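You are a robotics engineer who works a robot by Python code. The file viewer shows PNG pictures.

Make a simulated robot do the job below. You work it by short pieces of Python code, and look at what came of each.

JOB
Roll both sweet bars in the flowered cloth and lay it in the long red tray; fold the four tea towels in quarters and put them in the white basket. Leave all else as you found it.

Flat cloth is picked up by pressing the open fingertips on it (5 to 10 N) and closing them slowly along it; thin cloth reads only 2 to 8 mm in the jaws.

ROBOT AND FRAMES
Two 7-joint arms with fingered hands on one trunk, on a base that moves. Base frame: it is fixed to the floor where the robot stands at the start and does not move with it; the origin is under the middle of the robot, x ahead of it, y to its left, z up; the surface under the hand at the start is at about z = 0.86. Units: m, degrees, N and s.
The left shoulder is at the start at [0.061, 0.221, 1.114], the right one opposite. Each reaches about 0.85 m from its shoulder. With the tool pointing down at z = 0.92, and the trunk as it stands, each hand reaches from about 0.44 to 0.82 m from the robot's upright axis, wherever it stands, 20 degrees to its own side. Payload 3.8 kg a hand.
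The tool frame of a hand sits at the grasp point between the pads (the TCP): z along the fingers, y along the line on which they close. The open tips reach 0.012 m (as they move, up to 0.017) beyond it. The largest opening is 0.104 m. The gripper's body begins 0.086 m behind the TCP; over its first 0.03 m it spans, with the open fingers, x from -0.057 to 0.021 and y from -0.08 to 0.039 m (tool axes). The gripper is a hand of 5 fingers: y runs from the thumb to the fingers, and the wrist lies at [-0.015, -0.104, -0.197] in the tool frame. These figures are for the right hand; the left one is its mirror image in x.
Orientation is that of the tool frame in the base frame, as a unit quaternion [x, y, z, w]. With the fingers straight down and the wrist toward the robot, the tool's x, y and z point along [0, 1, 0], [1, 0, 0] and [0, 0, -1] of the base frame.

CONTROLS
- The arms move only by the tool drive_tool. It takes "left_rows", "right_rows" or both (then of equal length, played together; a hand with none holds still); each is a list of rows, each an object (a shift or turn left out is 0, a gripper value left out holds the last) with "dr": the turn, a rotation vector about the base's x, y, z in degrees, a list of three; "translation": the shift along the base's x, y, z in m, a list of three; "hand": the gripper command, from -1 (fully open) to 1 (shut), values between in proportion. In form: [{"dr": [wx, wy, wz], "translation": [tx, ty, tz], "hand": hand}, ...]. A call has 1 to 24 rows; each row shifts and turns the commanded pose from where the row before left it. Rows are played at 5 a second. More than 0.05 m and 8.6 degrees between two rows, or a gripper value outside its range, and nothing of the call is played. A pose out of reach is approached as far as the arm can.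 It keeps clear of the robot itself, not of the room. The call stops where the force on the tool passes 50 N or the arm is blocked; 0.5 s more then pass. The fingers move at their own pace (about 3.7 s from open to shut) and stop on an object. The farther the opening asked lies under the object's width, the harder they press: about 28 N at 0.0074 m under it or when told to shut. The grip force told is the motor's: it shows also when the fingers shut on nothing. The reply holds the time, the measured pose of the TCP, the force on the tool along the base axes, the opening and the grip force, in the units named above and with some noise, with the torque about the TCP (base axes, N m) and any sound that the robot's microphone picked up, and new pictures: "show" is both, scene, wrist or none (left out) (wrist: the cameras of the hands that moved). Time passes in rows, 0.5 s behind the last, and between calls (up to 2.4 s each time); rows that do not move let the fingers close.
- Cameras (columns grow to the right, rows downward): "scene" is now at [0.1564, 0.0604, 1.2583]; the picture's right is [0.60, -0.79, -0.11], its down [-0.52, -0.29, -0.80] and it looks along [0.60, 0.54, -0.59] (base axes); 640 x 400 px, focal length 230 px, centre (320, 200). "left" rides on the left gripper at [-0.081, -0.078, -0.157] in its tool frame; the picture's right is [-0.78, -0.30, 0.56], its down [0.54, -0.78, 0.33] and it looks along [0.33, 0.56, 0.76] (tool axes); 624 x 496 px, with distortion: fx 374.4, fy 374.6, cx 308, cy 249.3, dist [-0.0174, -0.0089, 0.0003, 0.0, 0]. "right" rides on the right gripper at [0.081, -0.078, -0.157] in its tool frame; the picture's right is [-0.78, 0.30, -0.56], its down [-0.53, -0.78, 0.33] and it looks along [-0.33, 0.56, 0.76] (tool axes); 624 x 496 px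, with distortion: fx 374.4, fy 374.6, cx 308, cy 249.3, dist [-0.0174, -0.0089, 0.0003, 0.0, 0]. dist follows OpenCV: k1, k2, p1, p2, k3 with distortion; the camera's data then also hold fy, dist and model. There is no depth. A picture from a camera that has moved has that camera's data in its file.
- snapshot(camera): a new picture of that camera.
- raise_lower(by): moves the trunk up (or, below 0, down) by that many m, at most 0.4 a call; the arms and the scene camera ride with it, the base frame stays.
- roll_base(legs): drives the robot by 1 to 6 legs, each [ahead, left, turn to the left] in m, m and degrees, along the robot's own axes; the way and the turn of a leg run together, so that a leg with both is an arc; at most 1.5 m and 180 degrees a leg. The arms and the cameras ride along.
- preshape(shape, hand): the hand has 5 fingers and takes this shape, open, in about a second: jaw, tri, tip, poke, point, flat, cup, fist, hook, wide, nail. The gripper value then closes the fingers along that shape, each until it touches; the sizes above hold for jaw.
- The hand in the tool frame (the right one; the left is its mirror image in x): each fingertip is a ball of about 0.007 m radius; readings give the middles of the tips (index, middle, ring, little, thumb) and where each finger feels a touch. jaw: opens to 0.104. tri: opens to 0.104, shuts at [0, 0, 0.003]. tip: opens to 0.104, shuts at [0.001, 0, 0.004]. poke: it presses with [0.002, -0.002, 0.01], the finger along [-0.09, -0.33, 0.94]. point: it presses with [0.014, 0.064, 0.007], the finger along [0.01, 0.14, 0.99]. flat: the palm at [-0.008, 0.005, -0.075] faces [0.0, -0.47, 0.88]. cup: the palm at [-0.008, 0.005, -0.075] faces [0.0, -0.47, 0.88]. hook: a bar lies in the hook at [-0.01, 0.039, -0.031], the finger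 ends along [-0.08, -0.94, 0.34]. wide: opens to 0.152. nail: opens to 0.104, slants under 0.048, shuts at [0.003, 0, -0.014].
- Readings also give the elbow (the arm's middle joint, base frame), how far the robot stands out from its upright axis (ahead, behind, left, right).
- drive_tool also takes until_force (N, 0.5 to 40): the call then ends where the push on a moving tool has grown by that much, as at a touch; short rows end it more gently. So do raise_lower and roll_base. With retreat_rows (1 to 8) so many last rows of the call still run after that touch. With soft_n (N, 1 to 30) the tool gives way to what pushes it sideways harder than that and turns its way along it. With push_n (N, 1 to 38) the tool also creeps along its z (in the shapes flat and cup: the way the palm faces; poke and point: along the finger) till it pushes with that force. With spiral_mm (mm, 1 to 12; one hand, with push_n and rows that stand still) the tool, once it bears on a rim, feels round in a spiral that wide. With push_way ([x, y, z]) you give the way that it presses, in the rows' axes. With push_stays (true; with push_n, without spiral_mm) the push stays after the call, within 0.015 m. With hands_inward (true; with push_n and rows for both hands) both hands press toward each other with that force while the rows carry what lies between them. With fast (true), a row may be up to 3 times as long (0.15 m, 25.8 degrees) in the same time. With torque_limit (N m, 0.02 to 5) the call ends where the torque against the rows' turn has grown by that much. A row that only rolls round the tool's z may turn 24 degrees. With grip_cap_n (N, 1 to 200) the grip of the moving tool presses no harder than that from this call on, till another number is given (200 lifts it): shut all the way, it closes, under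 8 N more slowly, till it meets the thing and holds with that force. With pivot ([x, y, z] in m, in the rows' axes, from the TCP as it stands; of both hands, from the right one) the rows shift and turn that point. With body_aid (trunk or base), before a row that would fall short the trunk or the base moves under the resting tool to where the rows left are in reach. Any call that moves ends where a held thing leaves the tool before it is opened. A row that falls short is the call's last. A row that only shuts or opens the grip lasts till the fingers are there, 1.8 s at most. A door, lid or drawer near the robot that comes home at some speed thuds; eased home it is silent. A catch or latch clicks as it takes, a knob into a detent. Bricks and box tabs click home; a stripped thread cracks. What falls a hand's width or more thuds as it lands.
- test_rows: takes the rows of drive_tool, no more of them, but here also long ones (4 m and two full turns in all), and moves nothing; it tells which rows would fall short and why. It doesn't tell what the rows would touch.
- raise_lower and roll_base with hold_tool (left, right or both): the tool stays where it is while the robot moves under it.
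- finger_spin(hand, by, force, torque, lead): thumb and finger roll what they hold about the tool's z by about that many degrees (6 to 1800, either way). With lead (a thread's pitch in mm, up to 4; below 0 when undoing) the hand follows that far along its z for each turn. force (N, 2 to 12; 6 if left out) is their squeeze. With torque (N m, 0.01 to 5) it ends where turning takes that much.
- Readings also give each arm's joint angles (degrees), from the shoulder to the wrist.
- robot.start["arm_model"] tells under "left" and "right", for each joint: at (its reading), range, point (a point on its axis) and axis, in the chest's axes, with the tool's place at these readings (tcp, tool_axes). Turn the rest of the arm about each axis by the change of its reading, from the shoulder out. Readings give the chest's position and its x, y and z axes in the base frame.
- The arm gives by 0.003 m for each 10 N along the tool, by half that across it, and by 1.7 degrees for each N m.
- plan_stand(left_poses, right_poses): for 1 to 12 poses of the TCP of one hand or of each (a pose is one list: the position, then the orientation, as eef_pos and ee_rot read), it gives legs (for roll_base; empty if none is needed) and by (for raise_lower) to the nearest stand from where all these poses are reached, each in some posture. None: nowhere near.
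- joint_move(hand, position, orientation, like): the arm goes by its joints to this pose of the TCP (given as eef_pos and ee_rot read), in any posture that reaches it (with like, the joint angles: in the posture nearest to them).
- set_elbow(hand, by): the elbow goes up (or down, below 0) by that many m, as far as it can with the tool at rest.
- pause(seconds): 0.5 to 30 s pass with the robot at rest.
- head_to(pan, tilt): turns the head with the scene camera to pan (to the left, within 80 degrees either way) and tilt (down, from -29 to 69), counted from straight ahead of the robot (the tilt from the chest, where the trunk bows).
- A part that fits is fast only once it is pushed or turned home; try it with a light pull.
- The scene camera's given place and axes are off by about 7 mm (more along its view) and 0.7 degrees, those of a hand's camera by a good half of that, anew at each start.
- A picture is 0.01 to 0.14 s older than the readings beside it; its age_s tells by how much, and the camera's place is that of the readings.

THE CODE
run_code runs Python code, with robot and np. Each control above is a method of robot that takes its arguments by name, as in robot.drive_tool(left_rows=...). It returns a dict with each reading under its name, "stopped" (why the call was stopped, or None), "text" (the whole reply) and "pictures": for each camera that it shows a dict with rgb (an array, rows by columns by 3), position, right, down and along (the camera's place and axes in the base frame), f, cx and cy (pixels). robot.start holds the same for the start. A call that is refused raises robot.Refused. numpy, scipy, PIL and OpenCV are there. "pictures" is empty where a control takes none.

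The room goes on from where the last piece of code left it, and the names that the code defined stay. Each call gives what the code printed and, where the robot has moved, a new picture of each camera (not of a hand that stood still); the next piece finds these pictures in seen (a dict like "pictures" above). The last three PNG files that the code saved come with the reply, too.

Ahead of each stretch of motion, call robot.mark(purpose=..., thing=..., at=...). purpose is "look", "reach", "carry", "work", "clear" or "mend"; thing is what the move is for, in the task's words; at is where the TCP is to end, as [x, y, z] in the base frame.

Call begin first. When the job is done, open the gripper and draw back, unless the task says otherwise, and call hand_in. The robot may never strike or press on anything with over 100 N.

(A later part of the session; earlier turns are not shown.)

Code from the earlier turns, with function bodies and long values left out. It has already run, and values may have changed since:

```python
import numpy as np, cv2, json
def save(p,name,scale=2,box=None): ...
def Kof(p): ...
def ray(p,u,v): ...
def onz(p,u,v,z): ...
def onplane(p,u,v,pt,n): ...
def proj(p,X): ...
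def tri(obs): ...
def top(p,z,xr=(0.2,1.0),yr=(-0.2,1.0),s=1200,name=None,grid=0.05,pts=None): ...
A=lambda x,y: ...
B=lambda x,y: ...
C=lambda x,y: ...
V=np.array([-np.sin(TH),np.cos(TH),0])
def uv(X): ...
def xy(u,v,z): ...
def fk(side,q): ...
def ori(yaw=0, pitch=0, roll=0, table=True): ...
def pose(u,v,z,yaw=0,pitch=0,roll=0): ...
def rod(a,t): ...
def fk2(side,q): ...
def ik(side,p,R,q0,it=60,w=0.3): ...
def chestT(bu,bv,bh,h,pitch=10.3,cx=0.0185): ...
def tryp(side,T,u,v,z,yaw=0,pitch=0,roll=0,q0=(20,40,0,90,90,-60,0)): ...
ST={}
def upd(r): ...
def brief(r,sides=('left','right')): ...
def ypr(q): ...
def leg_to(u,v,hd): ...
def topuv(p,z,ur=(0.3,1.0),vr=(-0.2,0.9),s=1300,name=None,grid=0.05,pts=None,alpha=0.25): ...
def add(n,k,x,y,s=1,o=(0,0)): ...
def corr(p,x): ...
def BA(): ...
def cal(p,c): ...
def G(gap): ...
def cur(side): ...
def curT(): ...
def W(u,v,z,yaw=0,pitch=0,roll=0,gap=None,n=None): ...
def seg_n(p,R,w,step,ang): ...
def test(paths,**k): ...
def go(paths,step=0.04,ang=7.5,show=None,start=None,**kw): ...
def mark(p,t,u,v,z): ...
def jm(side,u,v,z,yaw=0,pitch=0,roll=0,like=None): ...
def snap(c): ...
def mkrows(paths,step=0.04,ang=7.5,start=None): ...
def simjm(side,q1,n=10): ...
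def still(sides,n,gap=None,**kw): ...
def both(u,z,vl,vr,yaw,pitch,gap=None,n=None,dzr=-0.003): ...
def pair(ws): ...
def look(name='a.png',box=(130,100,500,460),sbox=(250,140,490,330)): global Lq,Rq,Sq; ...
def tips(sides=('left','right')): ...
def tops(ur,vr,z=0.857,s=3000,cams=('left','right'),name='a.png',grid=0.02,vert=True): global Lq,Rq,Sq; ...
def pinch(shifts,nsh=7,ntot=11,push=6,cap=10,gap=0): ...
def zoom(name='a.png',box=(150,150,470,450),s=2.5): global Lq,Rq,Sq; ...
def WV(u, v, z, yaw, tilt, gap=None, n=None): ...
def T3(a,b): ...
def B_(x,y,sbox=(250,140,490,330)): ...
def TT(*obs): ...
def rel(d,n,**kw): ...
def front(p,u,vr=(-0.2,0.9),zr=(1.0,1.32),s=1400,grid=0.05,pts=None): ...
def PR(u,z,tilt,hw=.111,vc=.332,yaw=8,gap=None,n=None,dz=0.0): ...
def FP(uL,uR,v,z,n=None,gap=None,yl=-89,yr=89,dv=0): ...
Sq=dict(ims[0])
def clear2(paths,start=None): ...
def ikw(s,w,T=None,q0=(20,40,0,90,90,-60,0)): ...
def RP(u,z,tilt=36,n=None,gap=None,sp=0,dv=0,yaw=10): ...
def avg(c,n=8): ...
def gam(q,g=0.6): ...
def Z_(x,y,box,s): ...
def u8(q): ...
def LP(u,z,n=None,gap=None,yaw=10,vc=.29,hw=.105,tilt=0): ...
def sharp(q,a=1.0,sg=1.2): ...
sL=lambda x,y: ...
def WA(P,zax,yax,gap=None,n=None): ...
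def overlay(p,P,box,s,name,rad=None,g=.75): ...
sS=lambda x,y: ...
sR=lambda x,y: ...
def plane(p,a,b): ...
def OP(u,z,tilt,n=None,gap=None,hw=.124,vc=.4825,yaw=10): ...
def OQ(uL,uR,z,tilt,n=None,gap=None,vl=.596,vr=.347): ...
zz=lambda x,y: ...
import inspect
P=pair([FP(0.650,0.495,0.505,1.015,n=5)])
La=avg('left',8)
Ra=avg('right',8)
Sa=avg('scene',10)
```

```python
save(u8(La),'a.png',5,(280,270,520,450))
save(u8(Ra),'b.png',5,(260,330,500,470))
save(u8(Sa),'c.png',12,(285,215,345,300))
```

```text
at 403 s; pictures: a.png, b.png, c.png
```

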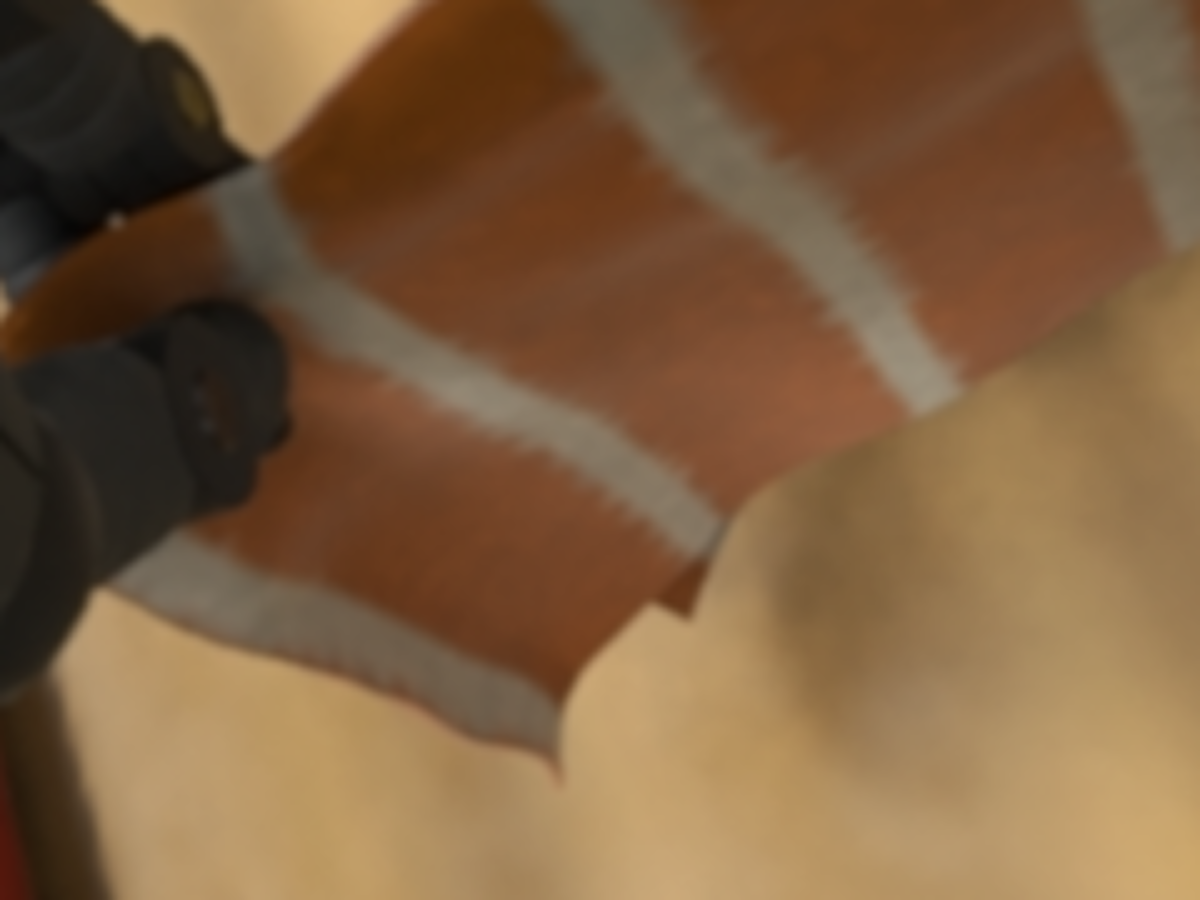

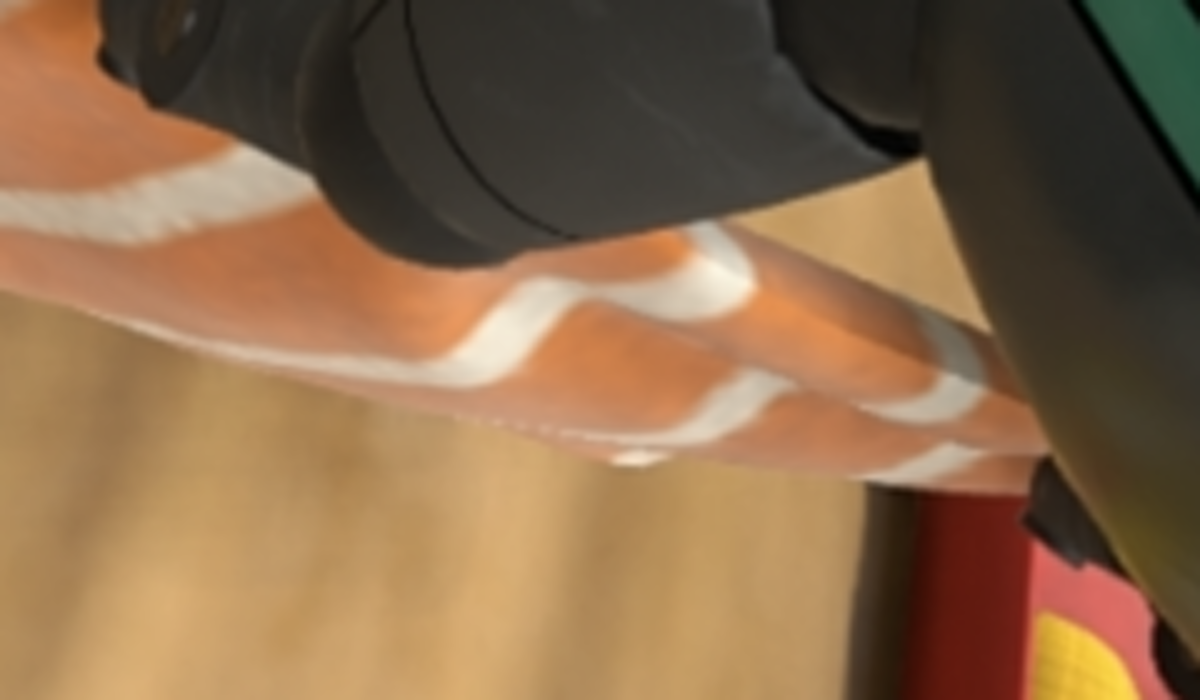

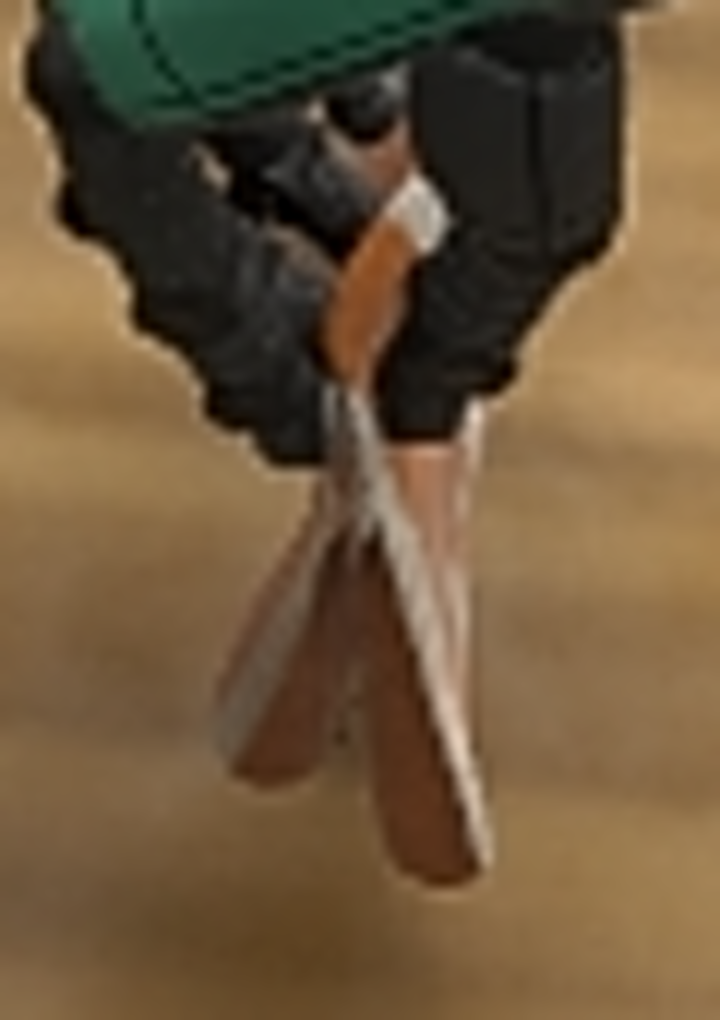

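```python
box=(280,270,520,450)
for nm,px in (('outer',(562,783)),('inner',(692,618)),('stripe2 bottom',(712,545)),('stripe3 bottom',(935,405))):
    p=Z_(*px,box,5)
    print(nm,[np.round(uv(onplane(La,*p,xy(0,v,0),V)),3) for v in (0.485,0.495,0.505,0.515,0.525)])
print(uv(np.array(La['position'])),uv(np.array(Ra['position'])))
print(TT((La,*Z_(692,618,box,5)),(Ra,*Z_(620,462,(260,330,500,470),5))))
```

```text
outer [array([0.889, 0.485, 0.353]), array([0.855, 0.495, 0.44 ]), array([0.821, 0.505, 0.527]), array([0.787, 0.515, 0.614]), array([0.752, 0.525, 0.701])]
inner [array([0.739, 0.485, 0.586]), array([0.721, 0.495, 0.648]), array([0.703, 0.505, 0.711]), array([0.685, 0.515, 0.773]), array([0.666, 0.525, 0.835])]
stripe2 bottom [array([0.701, 0.485, 0.672]), array([0.687, 0.495, 0.725]), array([0.673, 0.505, 0.778]), array([0.659, 0.515, 0.831]), array([0.644, 0.525, 0.884])]
stripe3 bottom [array([0.63 , 0.485, 0.708]), array([0.624, 0.495, 0.757]), array([0.617, 0.505, 0.807]), array([0.61 , 0.515, 0.856]), array([0.604, 0.525, 0.905])]
[0.5674 0.5792 1.1716] [0.4115 0.4257 1.1731]
(array([0.6604, 0.521 , 0.8892]), [0.0155, 0.0155])
at 403 s; pictures: none, as the robot has not moved
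```

```python
print(ST['robot x, y, heading'])
L=leg_to(0.097,0.075,0.6); print(L)
legs=[[L[0],-0.13,0],[0,L[1]+0.13,0]]
print(legs)
mark('carry','orange tea towel',0.455,-0.068,0.925)
brief(robot.roll_base(legs=legs))
look(sbox=(260,140,500,350))
```

```text
[0.0396, 0.4769, 12.2]
[-0.04170639960613112, -0.3837810534022681, 0.0]
[[-0.04170639960613112, -0.13, 0], [0, -0.2537810534022681, 0]]
t=406.6 stopped=None base=[0.094 0.069 0.2  ] chest=[0.085 0.072 1.226]
 l uvz=[0.6101 0.1159 1.0147] ypr=[-89.3   0.1  -0. ] F=[-2.1  0.6 -0.6] gap=0.0000 g=9.8 q=[ 81  34 -74  83 104 -71 -46]
 r uvz=[0.454  0.1162 1.014 ] ypr=[88.7 -0.4  0.2] F=[2.5 0.1 0.2] gap=0.0000 g=10.3 q=[ 99  37 -97 116 100 -49 -13]
at 407 s; pictures: scene, right, left, a.png, b.png
```

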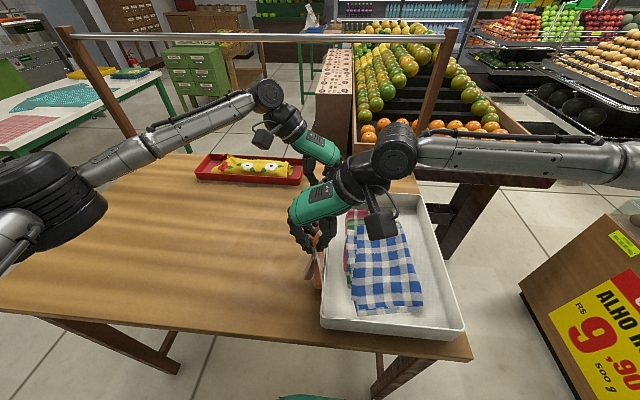

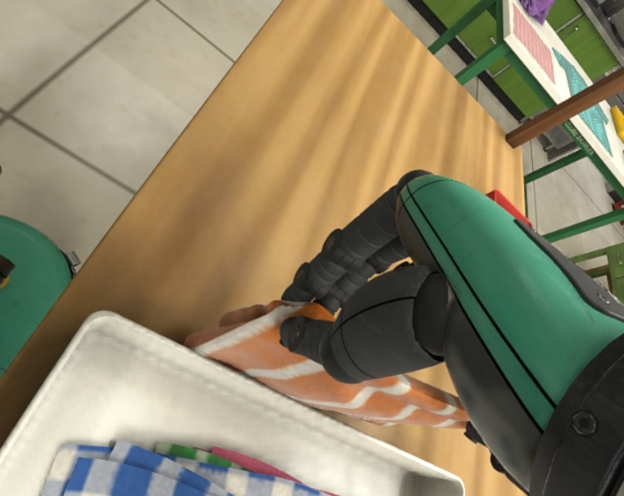

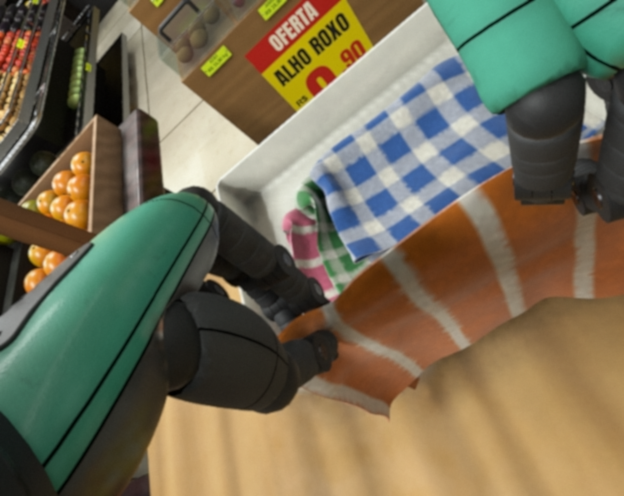

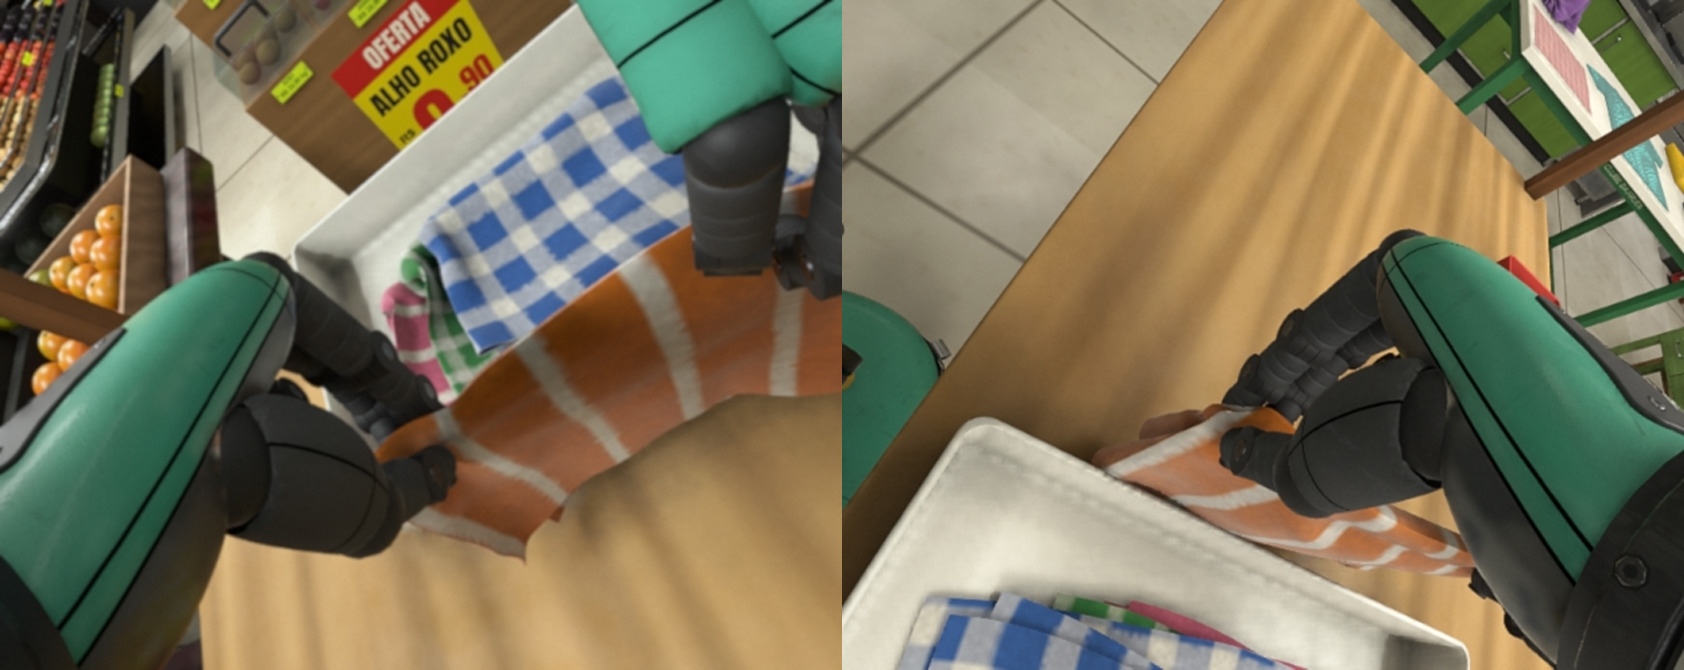

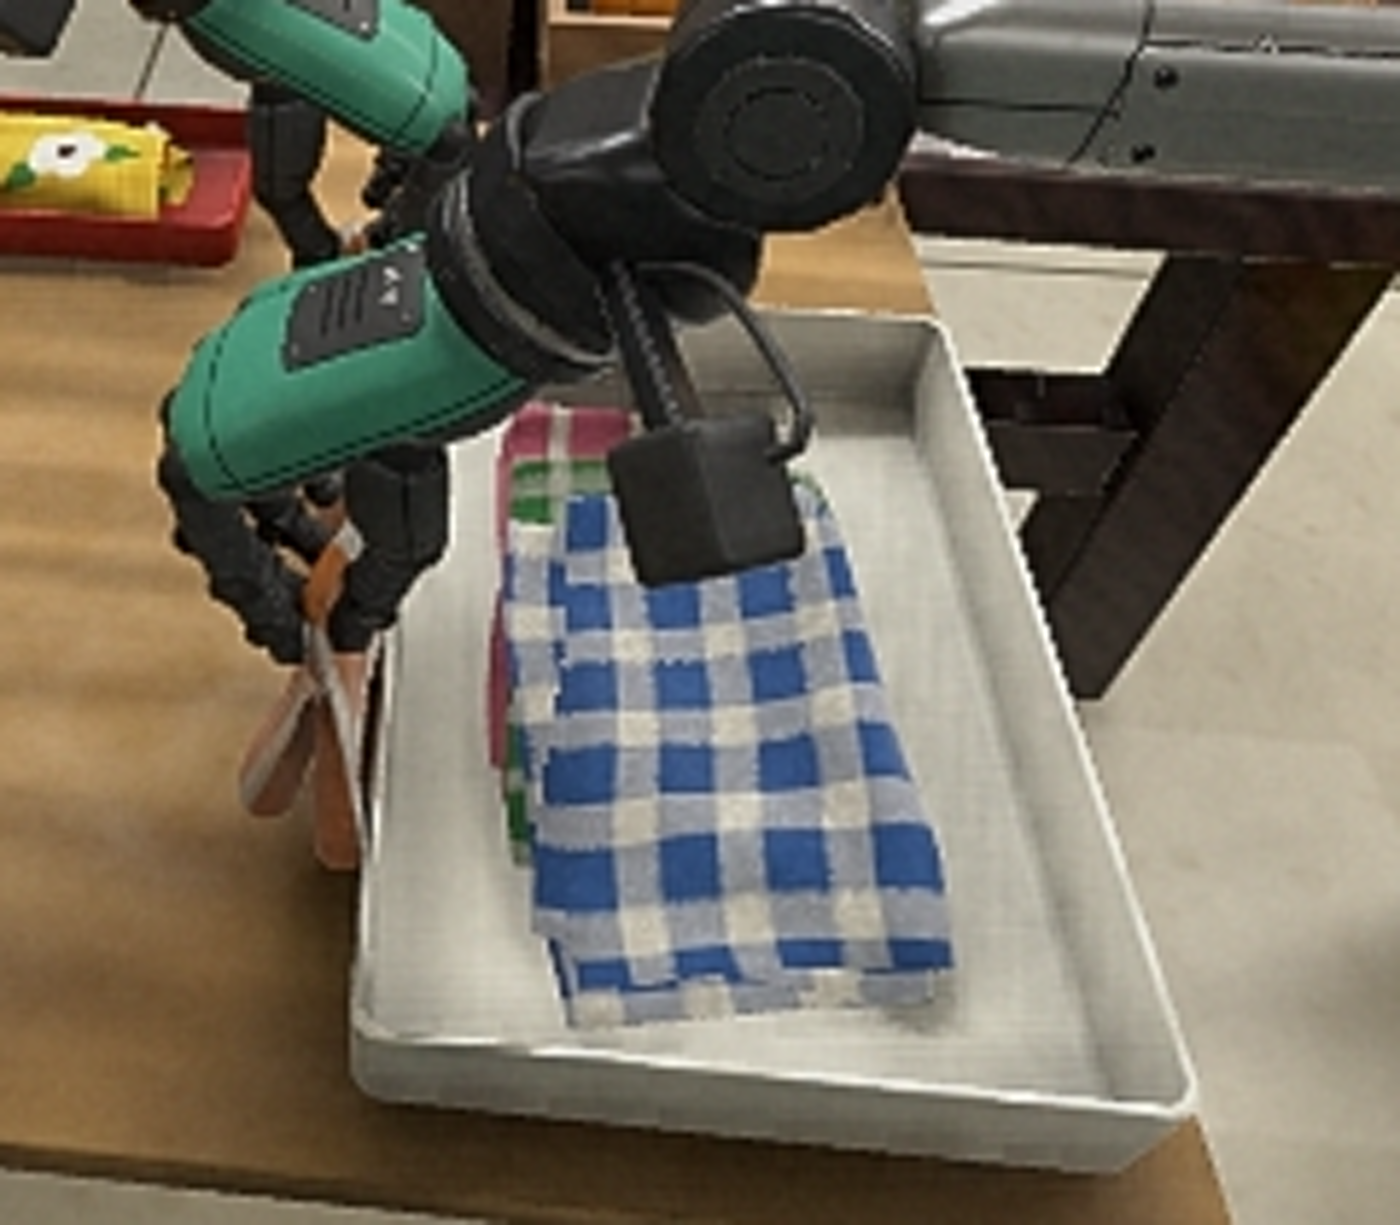

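```python
uL,uR=0.598,0.443
P=pair([FP(0.604,0.449,0.088,0.994,n=3),FP(uL,uR,0.05,0.978,n=3),FP(uL,uR,0.02,0.972,n=3),FP(uL,uR,-0.01,0.962,n=3),FP(uL,uR,-0.045,0.940,n=4),FP(uL,uR,-0.068,0.925,n=3)])
test(P)
try: print(clear2(P))
except Exception as e: print(e)
```

```text
19 rows: every row is in reach
left fingertips at the last pose, as now bent (base frame): [[0.595, 0.044, 0.92], [0.612, 0.049, 0.921], [0.627, 0.059, 0.924], [0.642, 0.06, 0.937], [0.597, 0.06, 0.922]]
right fingertips at the last pose, as now bent (base frame): [[0.441, 0.024, 0.92], [0.458, 0.026, 0.921], [0.475, 0.026, 0.925], [0.49, 0.03, 0.937], [0.45, 0.01, 0.921]]
clearance [0.052 0.052 0.052 0.052 0.052 0.052 0.052 0.052 0.052 0.052 0.052 0.052 0.052 0.052 0.052 0.052 0.052 0.052 0.052]
None
at 408 s; pictures: scene
```

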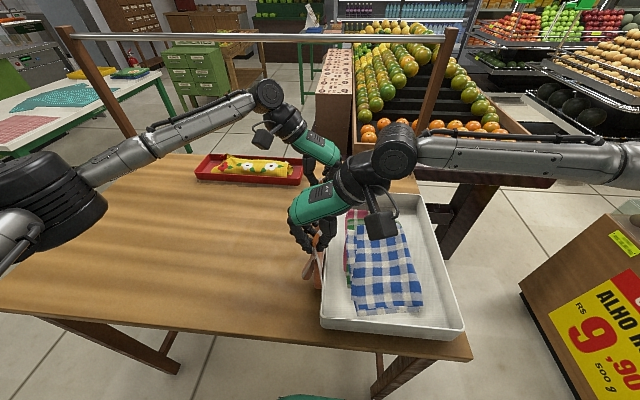

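```python
mark('carry','orange tea towel',uR,-0.068,0.925)
go(P)
look(sbox=(290,170,480,340))
```

```text
t=412.4 stopped=None base=[0.094 0.069 0.2  ] chest=[0.085 0.069 1.226]
 l uvz=[ 0.5978 -0.0702  0.9254] ypr=[-88.7  -0.1  -0.1] F=[-0.7  0.7 -0.1] gap=0.0000 g=9.6 q=[ 76   6 -81  64  93 -58 -39]
 r uvz=[ 0.4429 -0.07    0.9254] ypr=[89.2  0.1  0.3] F=[0.7 0.3 0.1] gap=0.0000 g=10.0 q=[  86   71 -100  124  106  -49  -48]
  # left joints allow a turn about the tool's z of: [30.0, -100.0]
  # right joints allow a turn about the tool's z of: [60.0, -160.0]
at 412 s; pictures: scene, right, left, a.png, b.png
```

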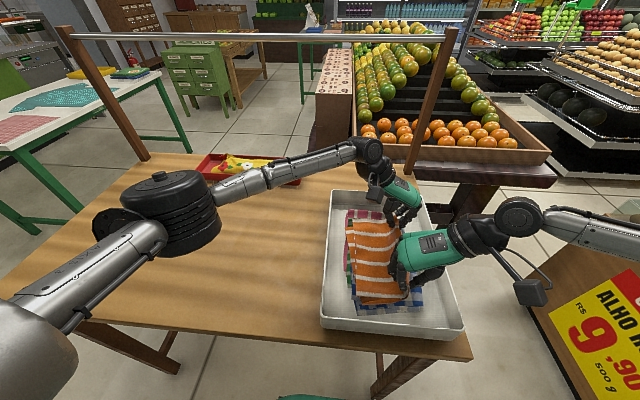

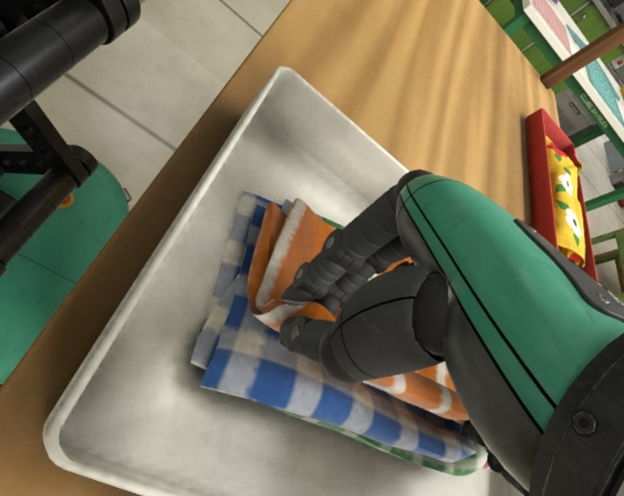

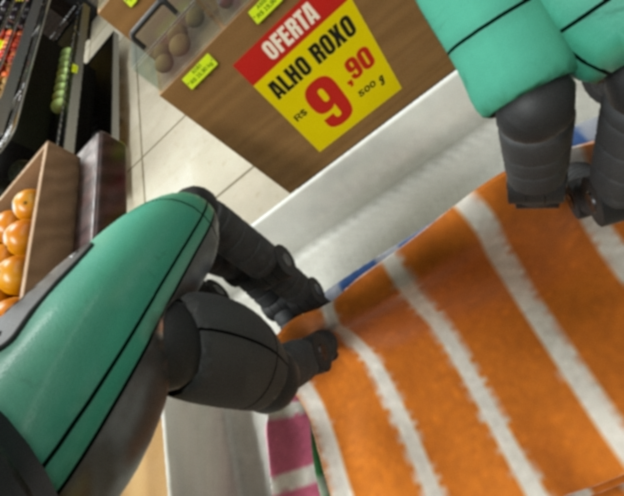

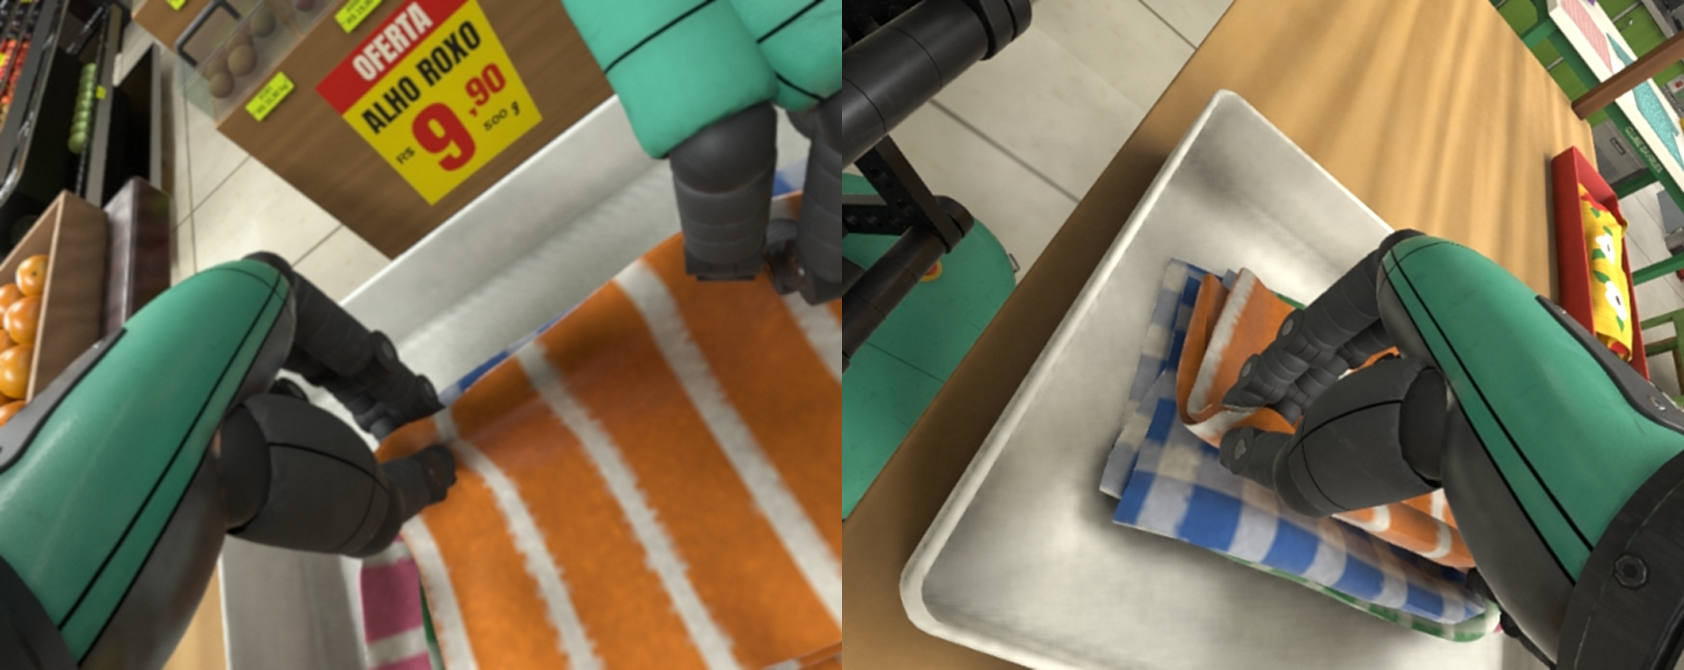

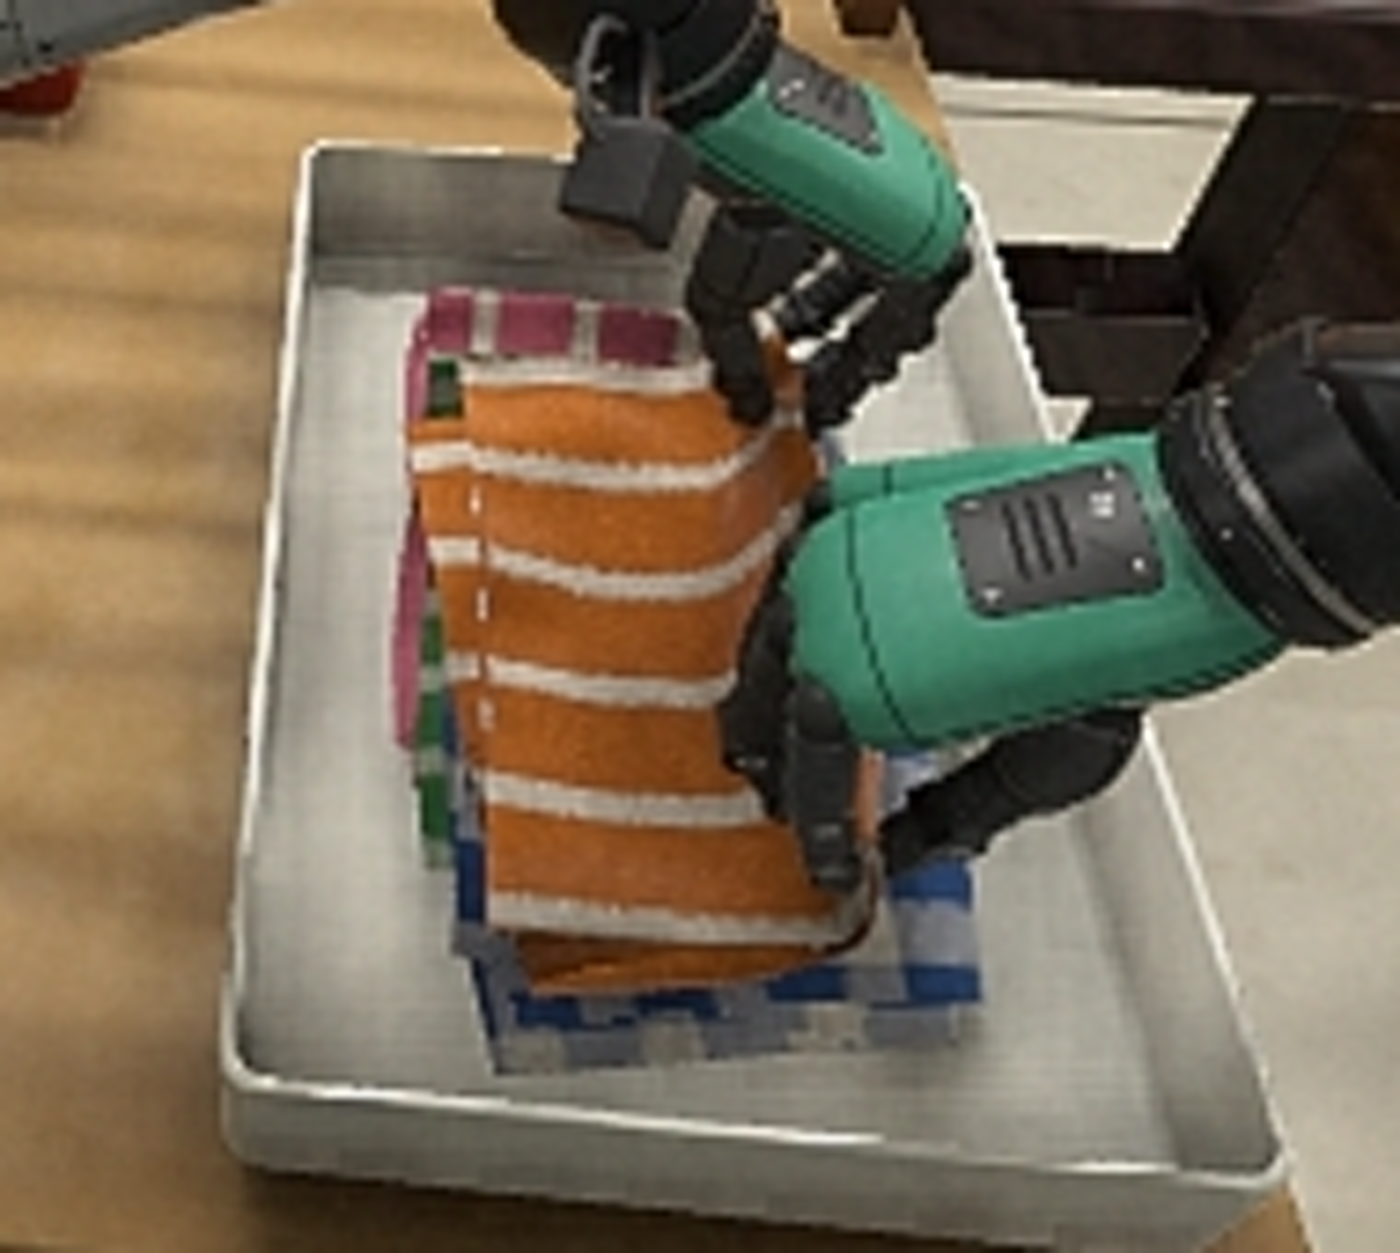

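```python
mark('clear','orange tea towel',uR,-0.086,0.975)
P=pair([FP(uL,uR,-0.078,0.922,n=4,gap=0.026),FP(uL,uR,-0.086,0.945,n=3),FP(uL,uR,-0.086,0.978,n=2)])
go(P)
look(sbox=(290,170,480,340))
```

```text
t=414.8 stopped=None base=[0.094 0.069 0.2  ] chest=[0.085 0.069 1.226]
 l uvz=[ 0.5975 -0.0862  0.9784] ypr=[-89.3  -0.1  -0.1] F=[ 0.4  0.4 -0.5] gap=0.0258 g=0.1 q=[ 82   4 -79  63  96 -62 -36]
 r uvz=[ 0.4425 -0.0862  0.9778] ypr=[88.6 -0.3 -0.3] F=[ 0.1 -0.3  0.1] gap=0.0253 g=0.2 q=[ 93  76 -98 126 110 -55 -47]
  # left joints allow a turn about the tool's z of: [30.0, -110.0]
  # right joints allow a turn about the tool's z of: [40.0, -160.0]
at 415 s; pictures: scene, right, left, a.png, b.png
```

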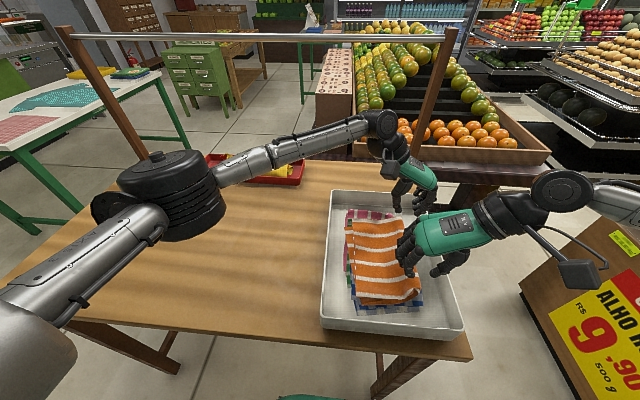

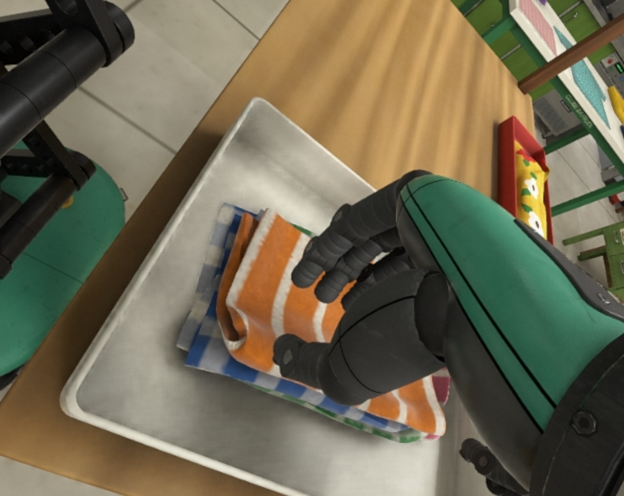

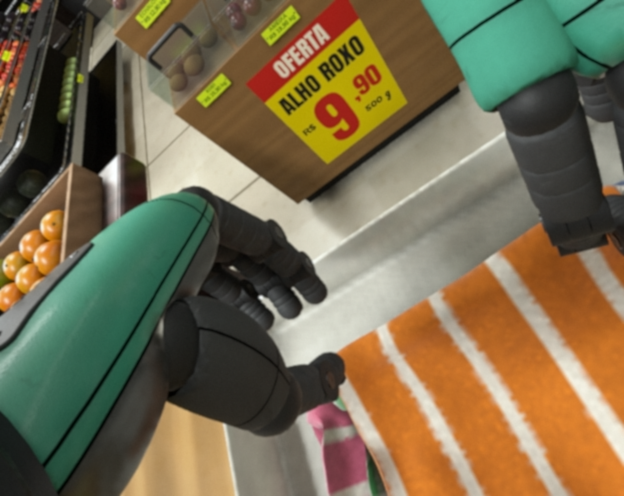

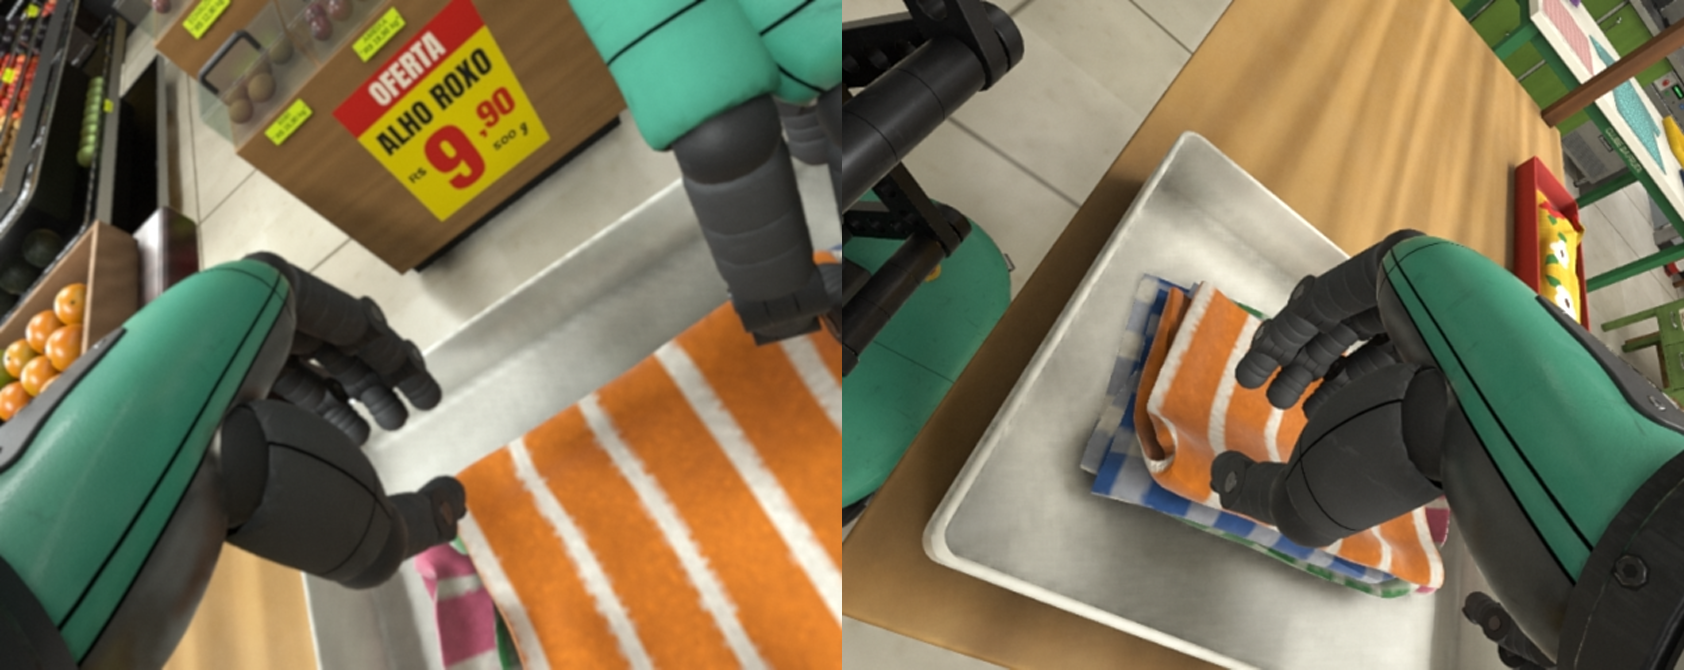

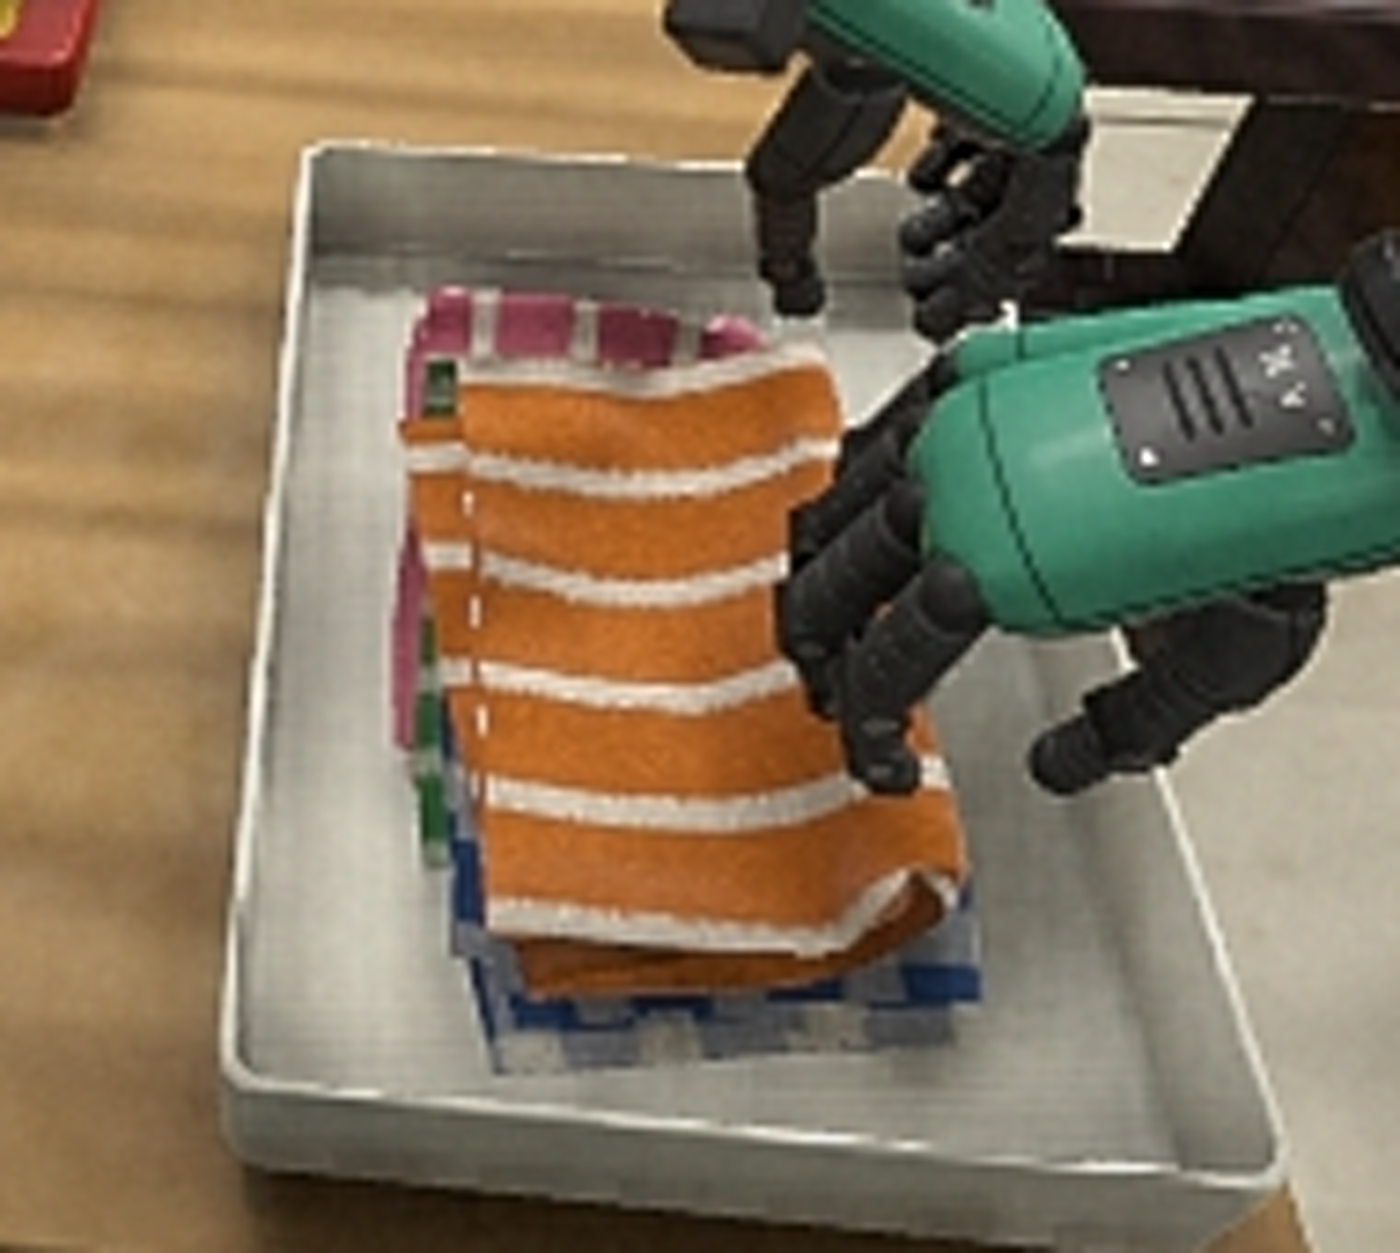

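```python
La=avg('left',6); Ra=avg('right',6); Sa=avg('scene',10)
sb=(335,200,435,325); rb=(170,180,470,460); lb=(290,200,624,496)
save(u8(Sa),'a.png',10,sb); save(u8(Ra),'b.png',4,rb); save(u8(La),'c.png',3.5,lb)
```

```text
at 415 s; pictures: a.png, b.png, c.png
```

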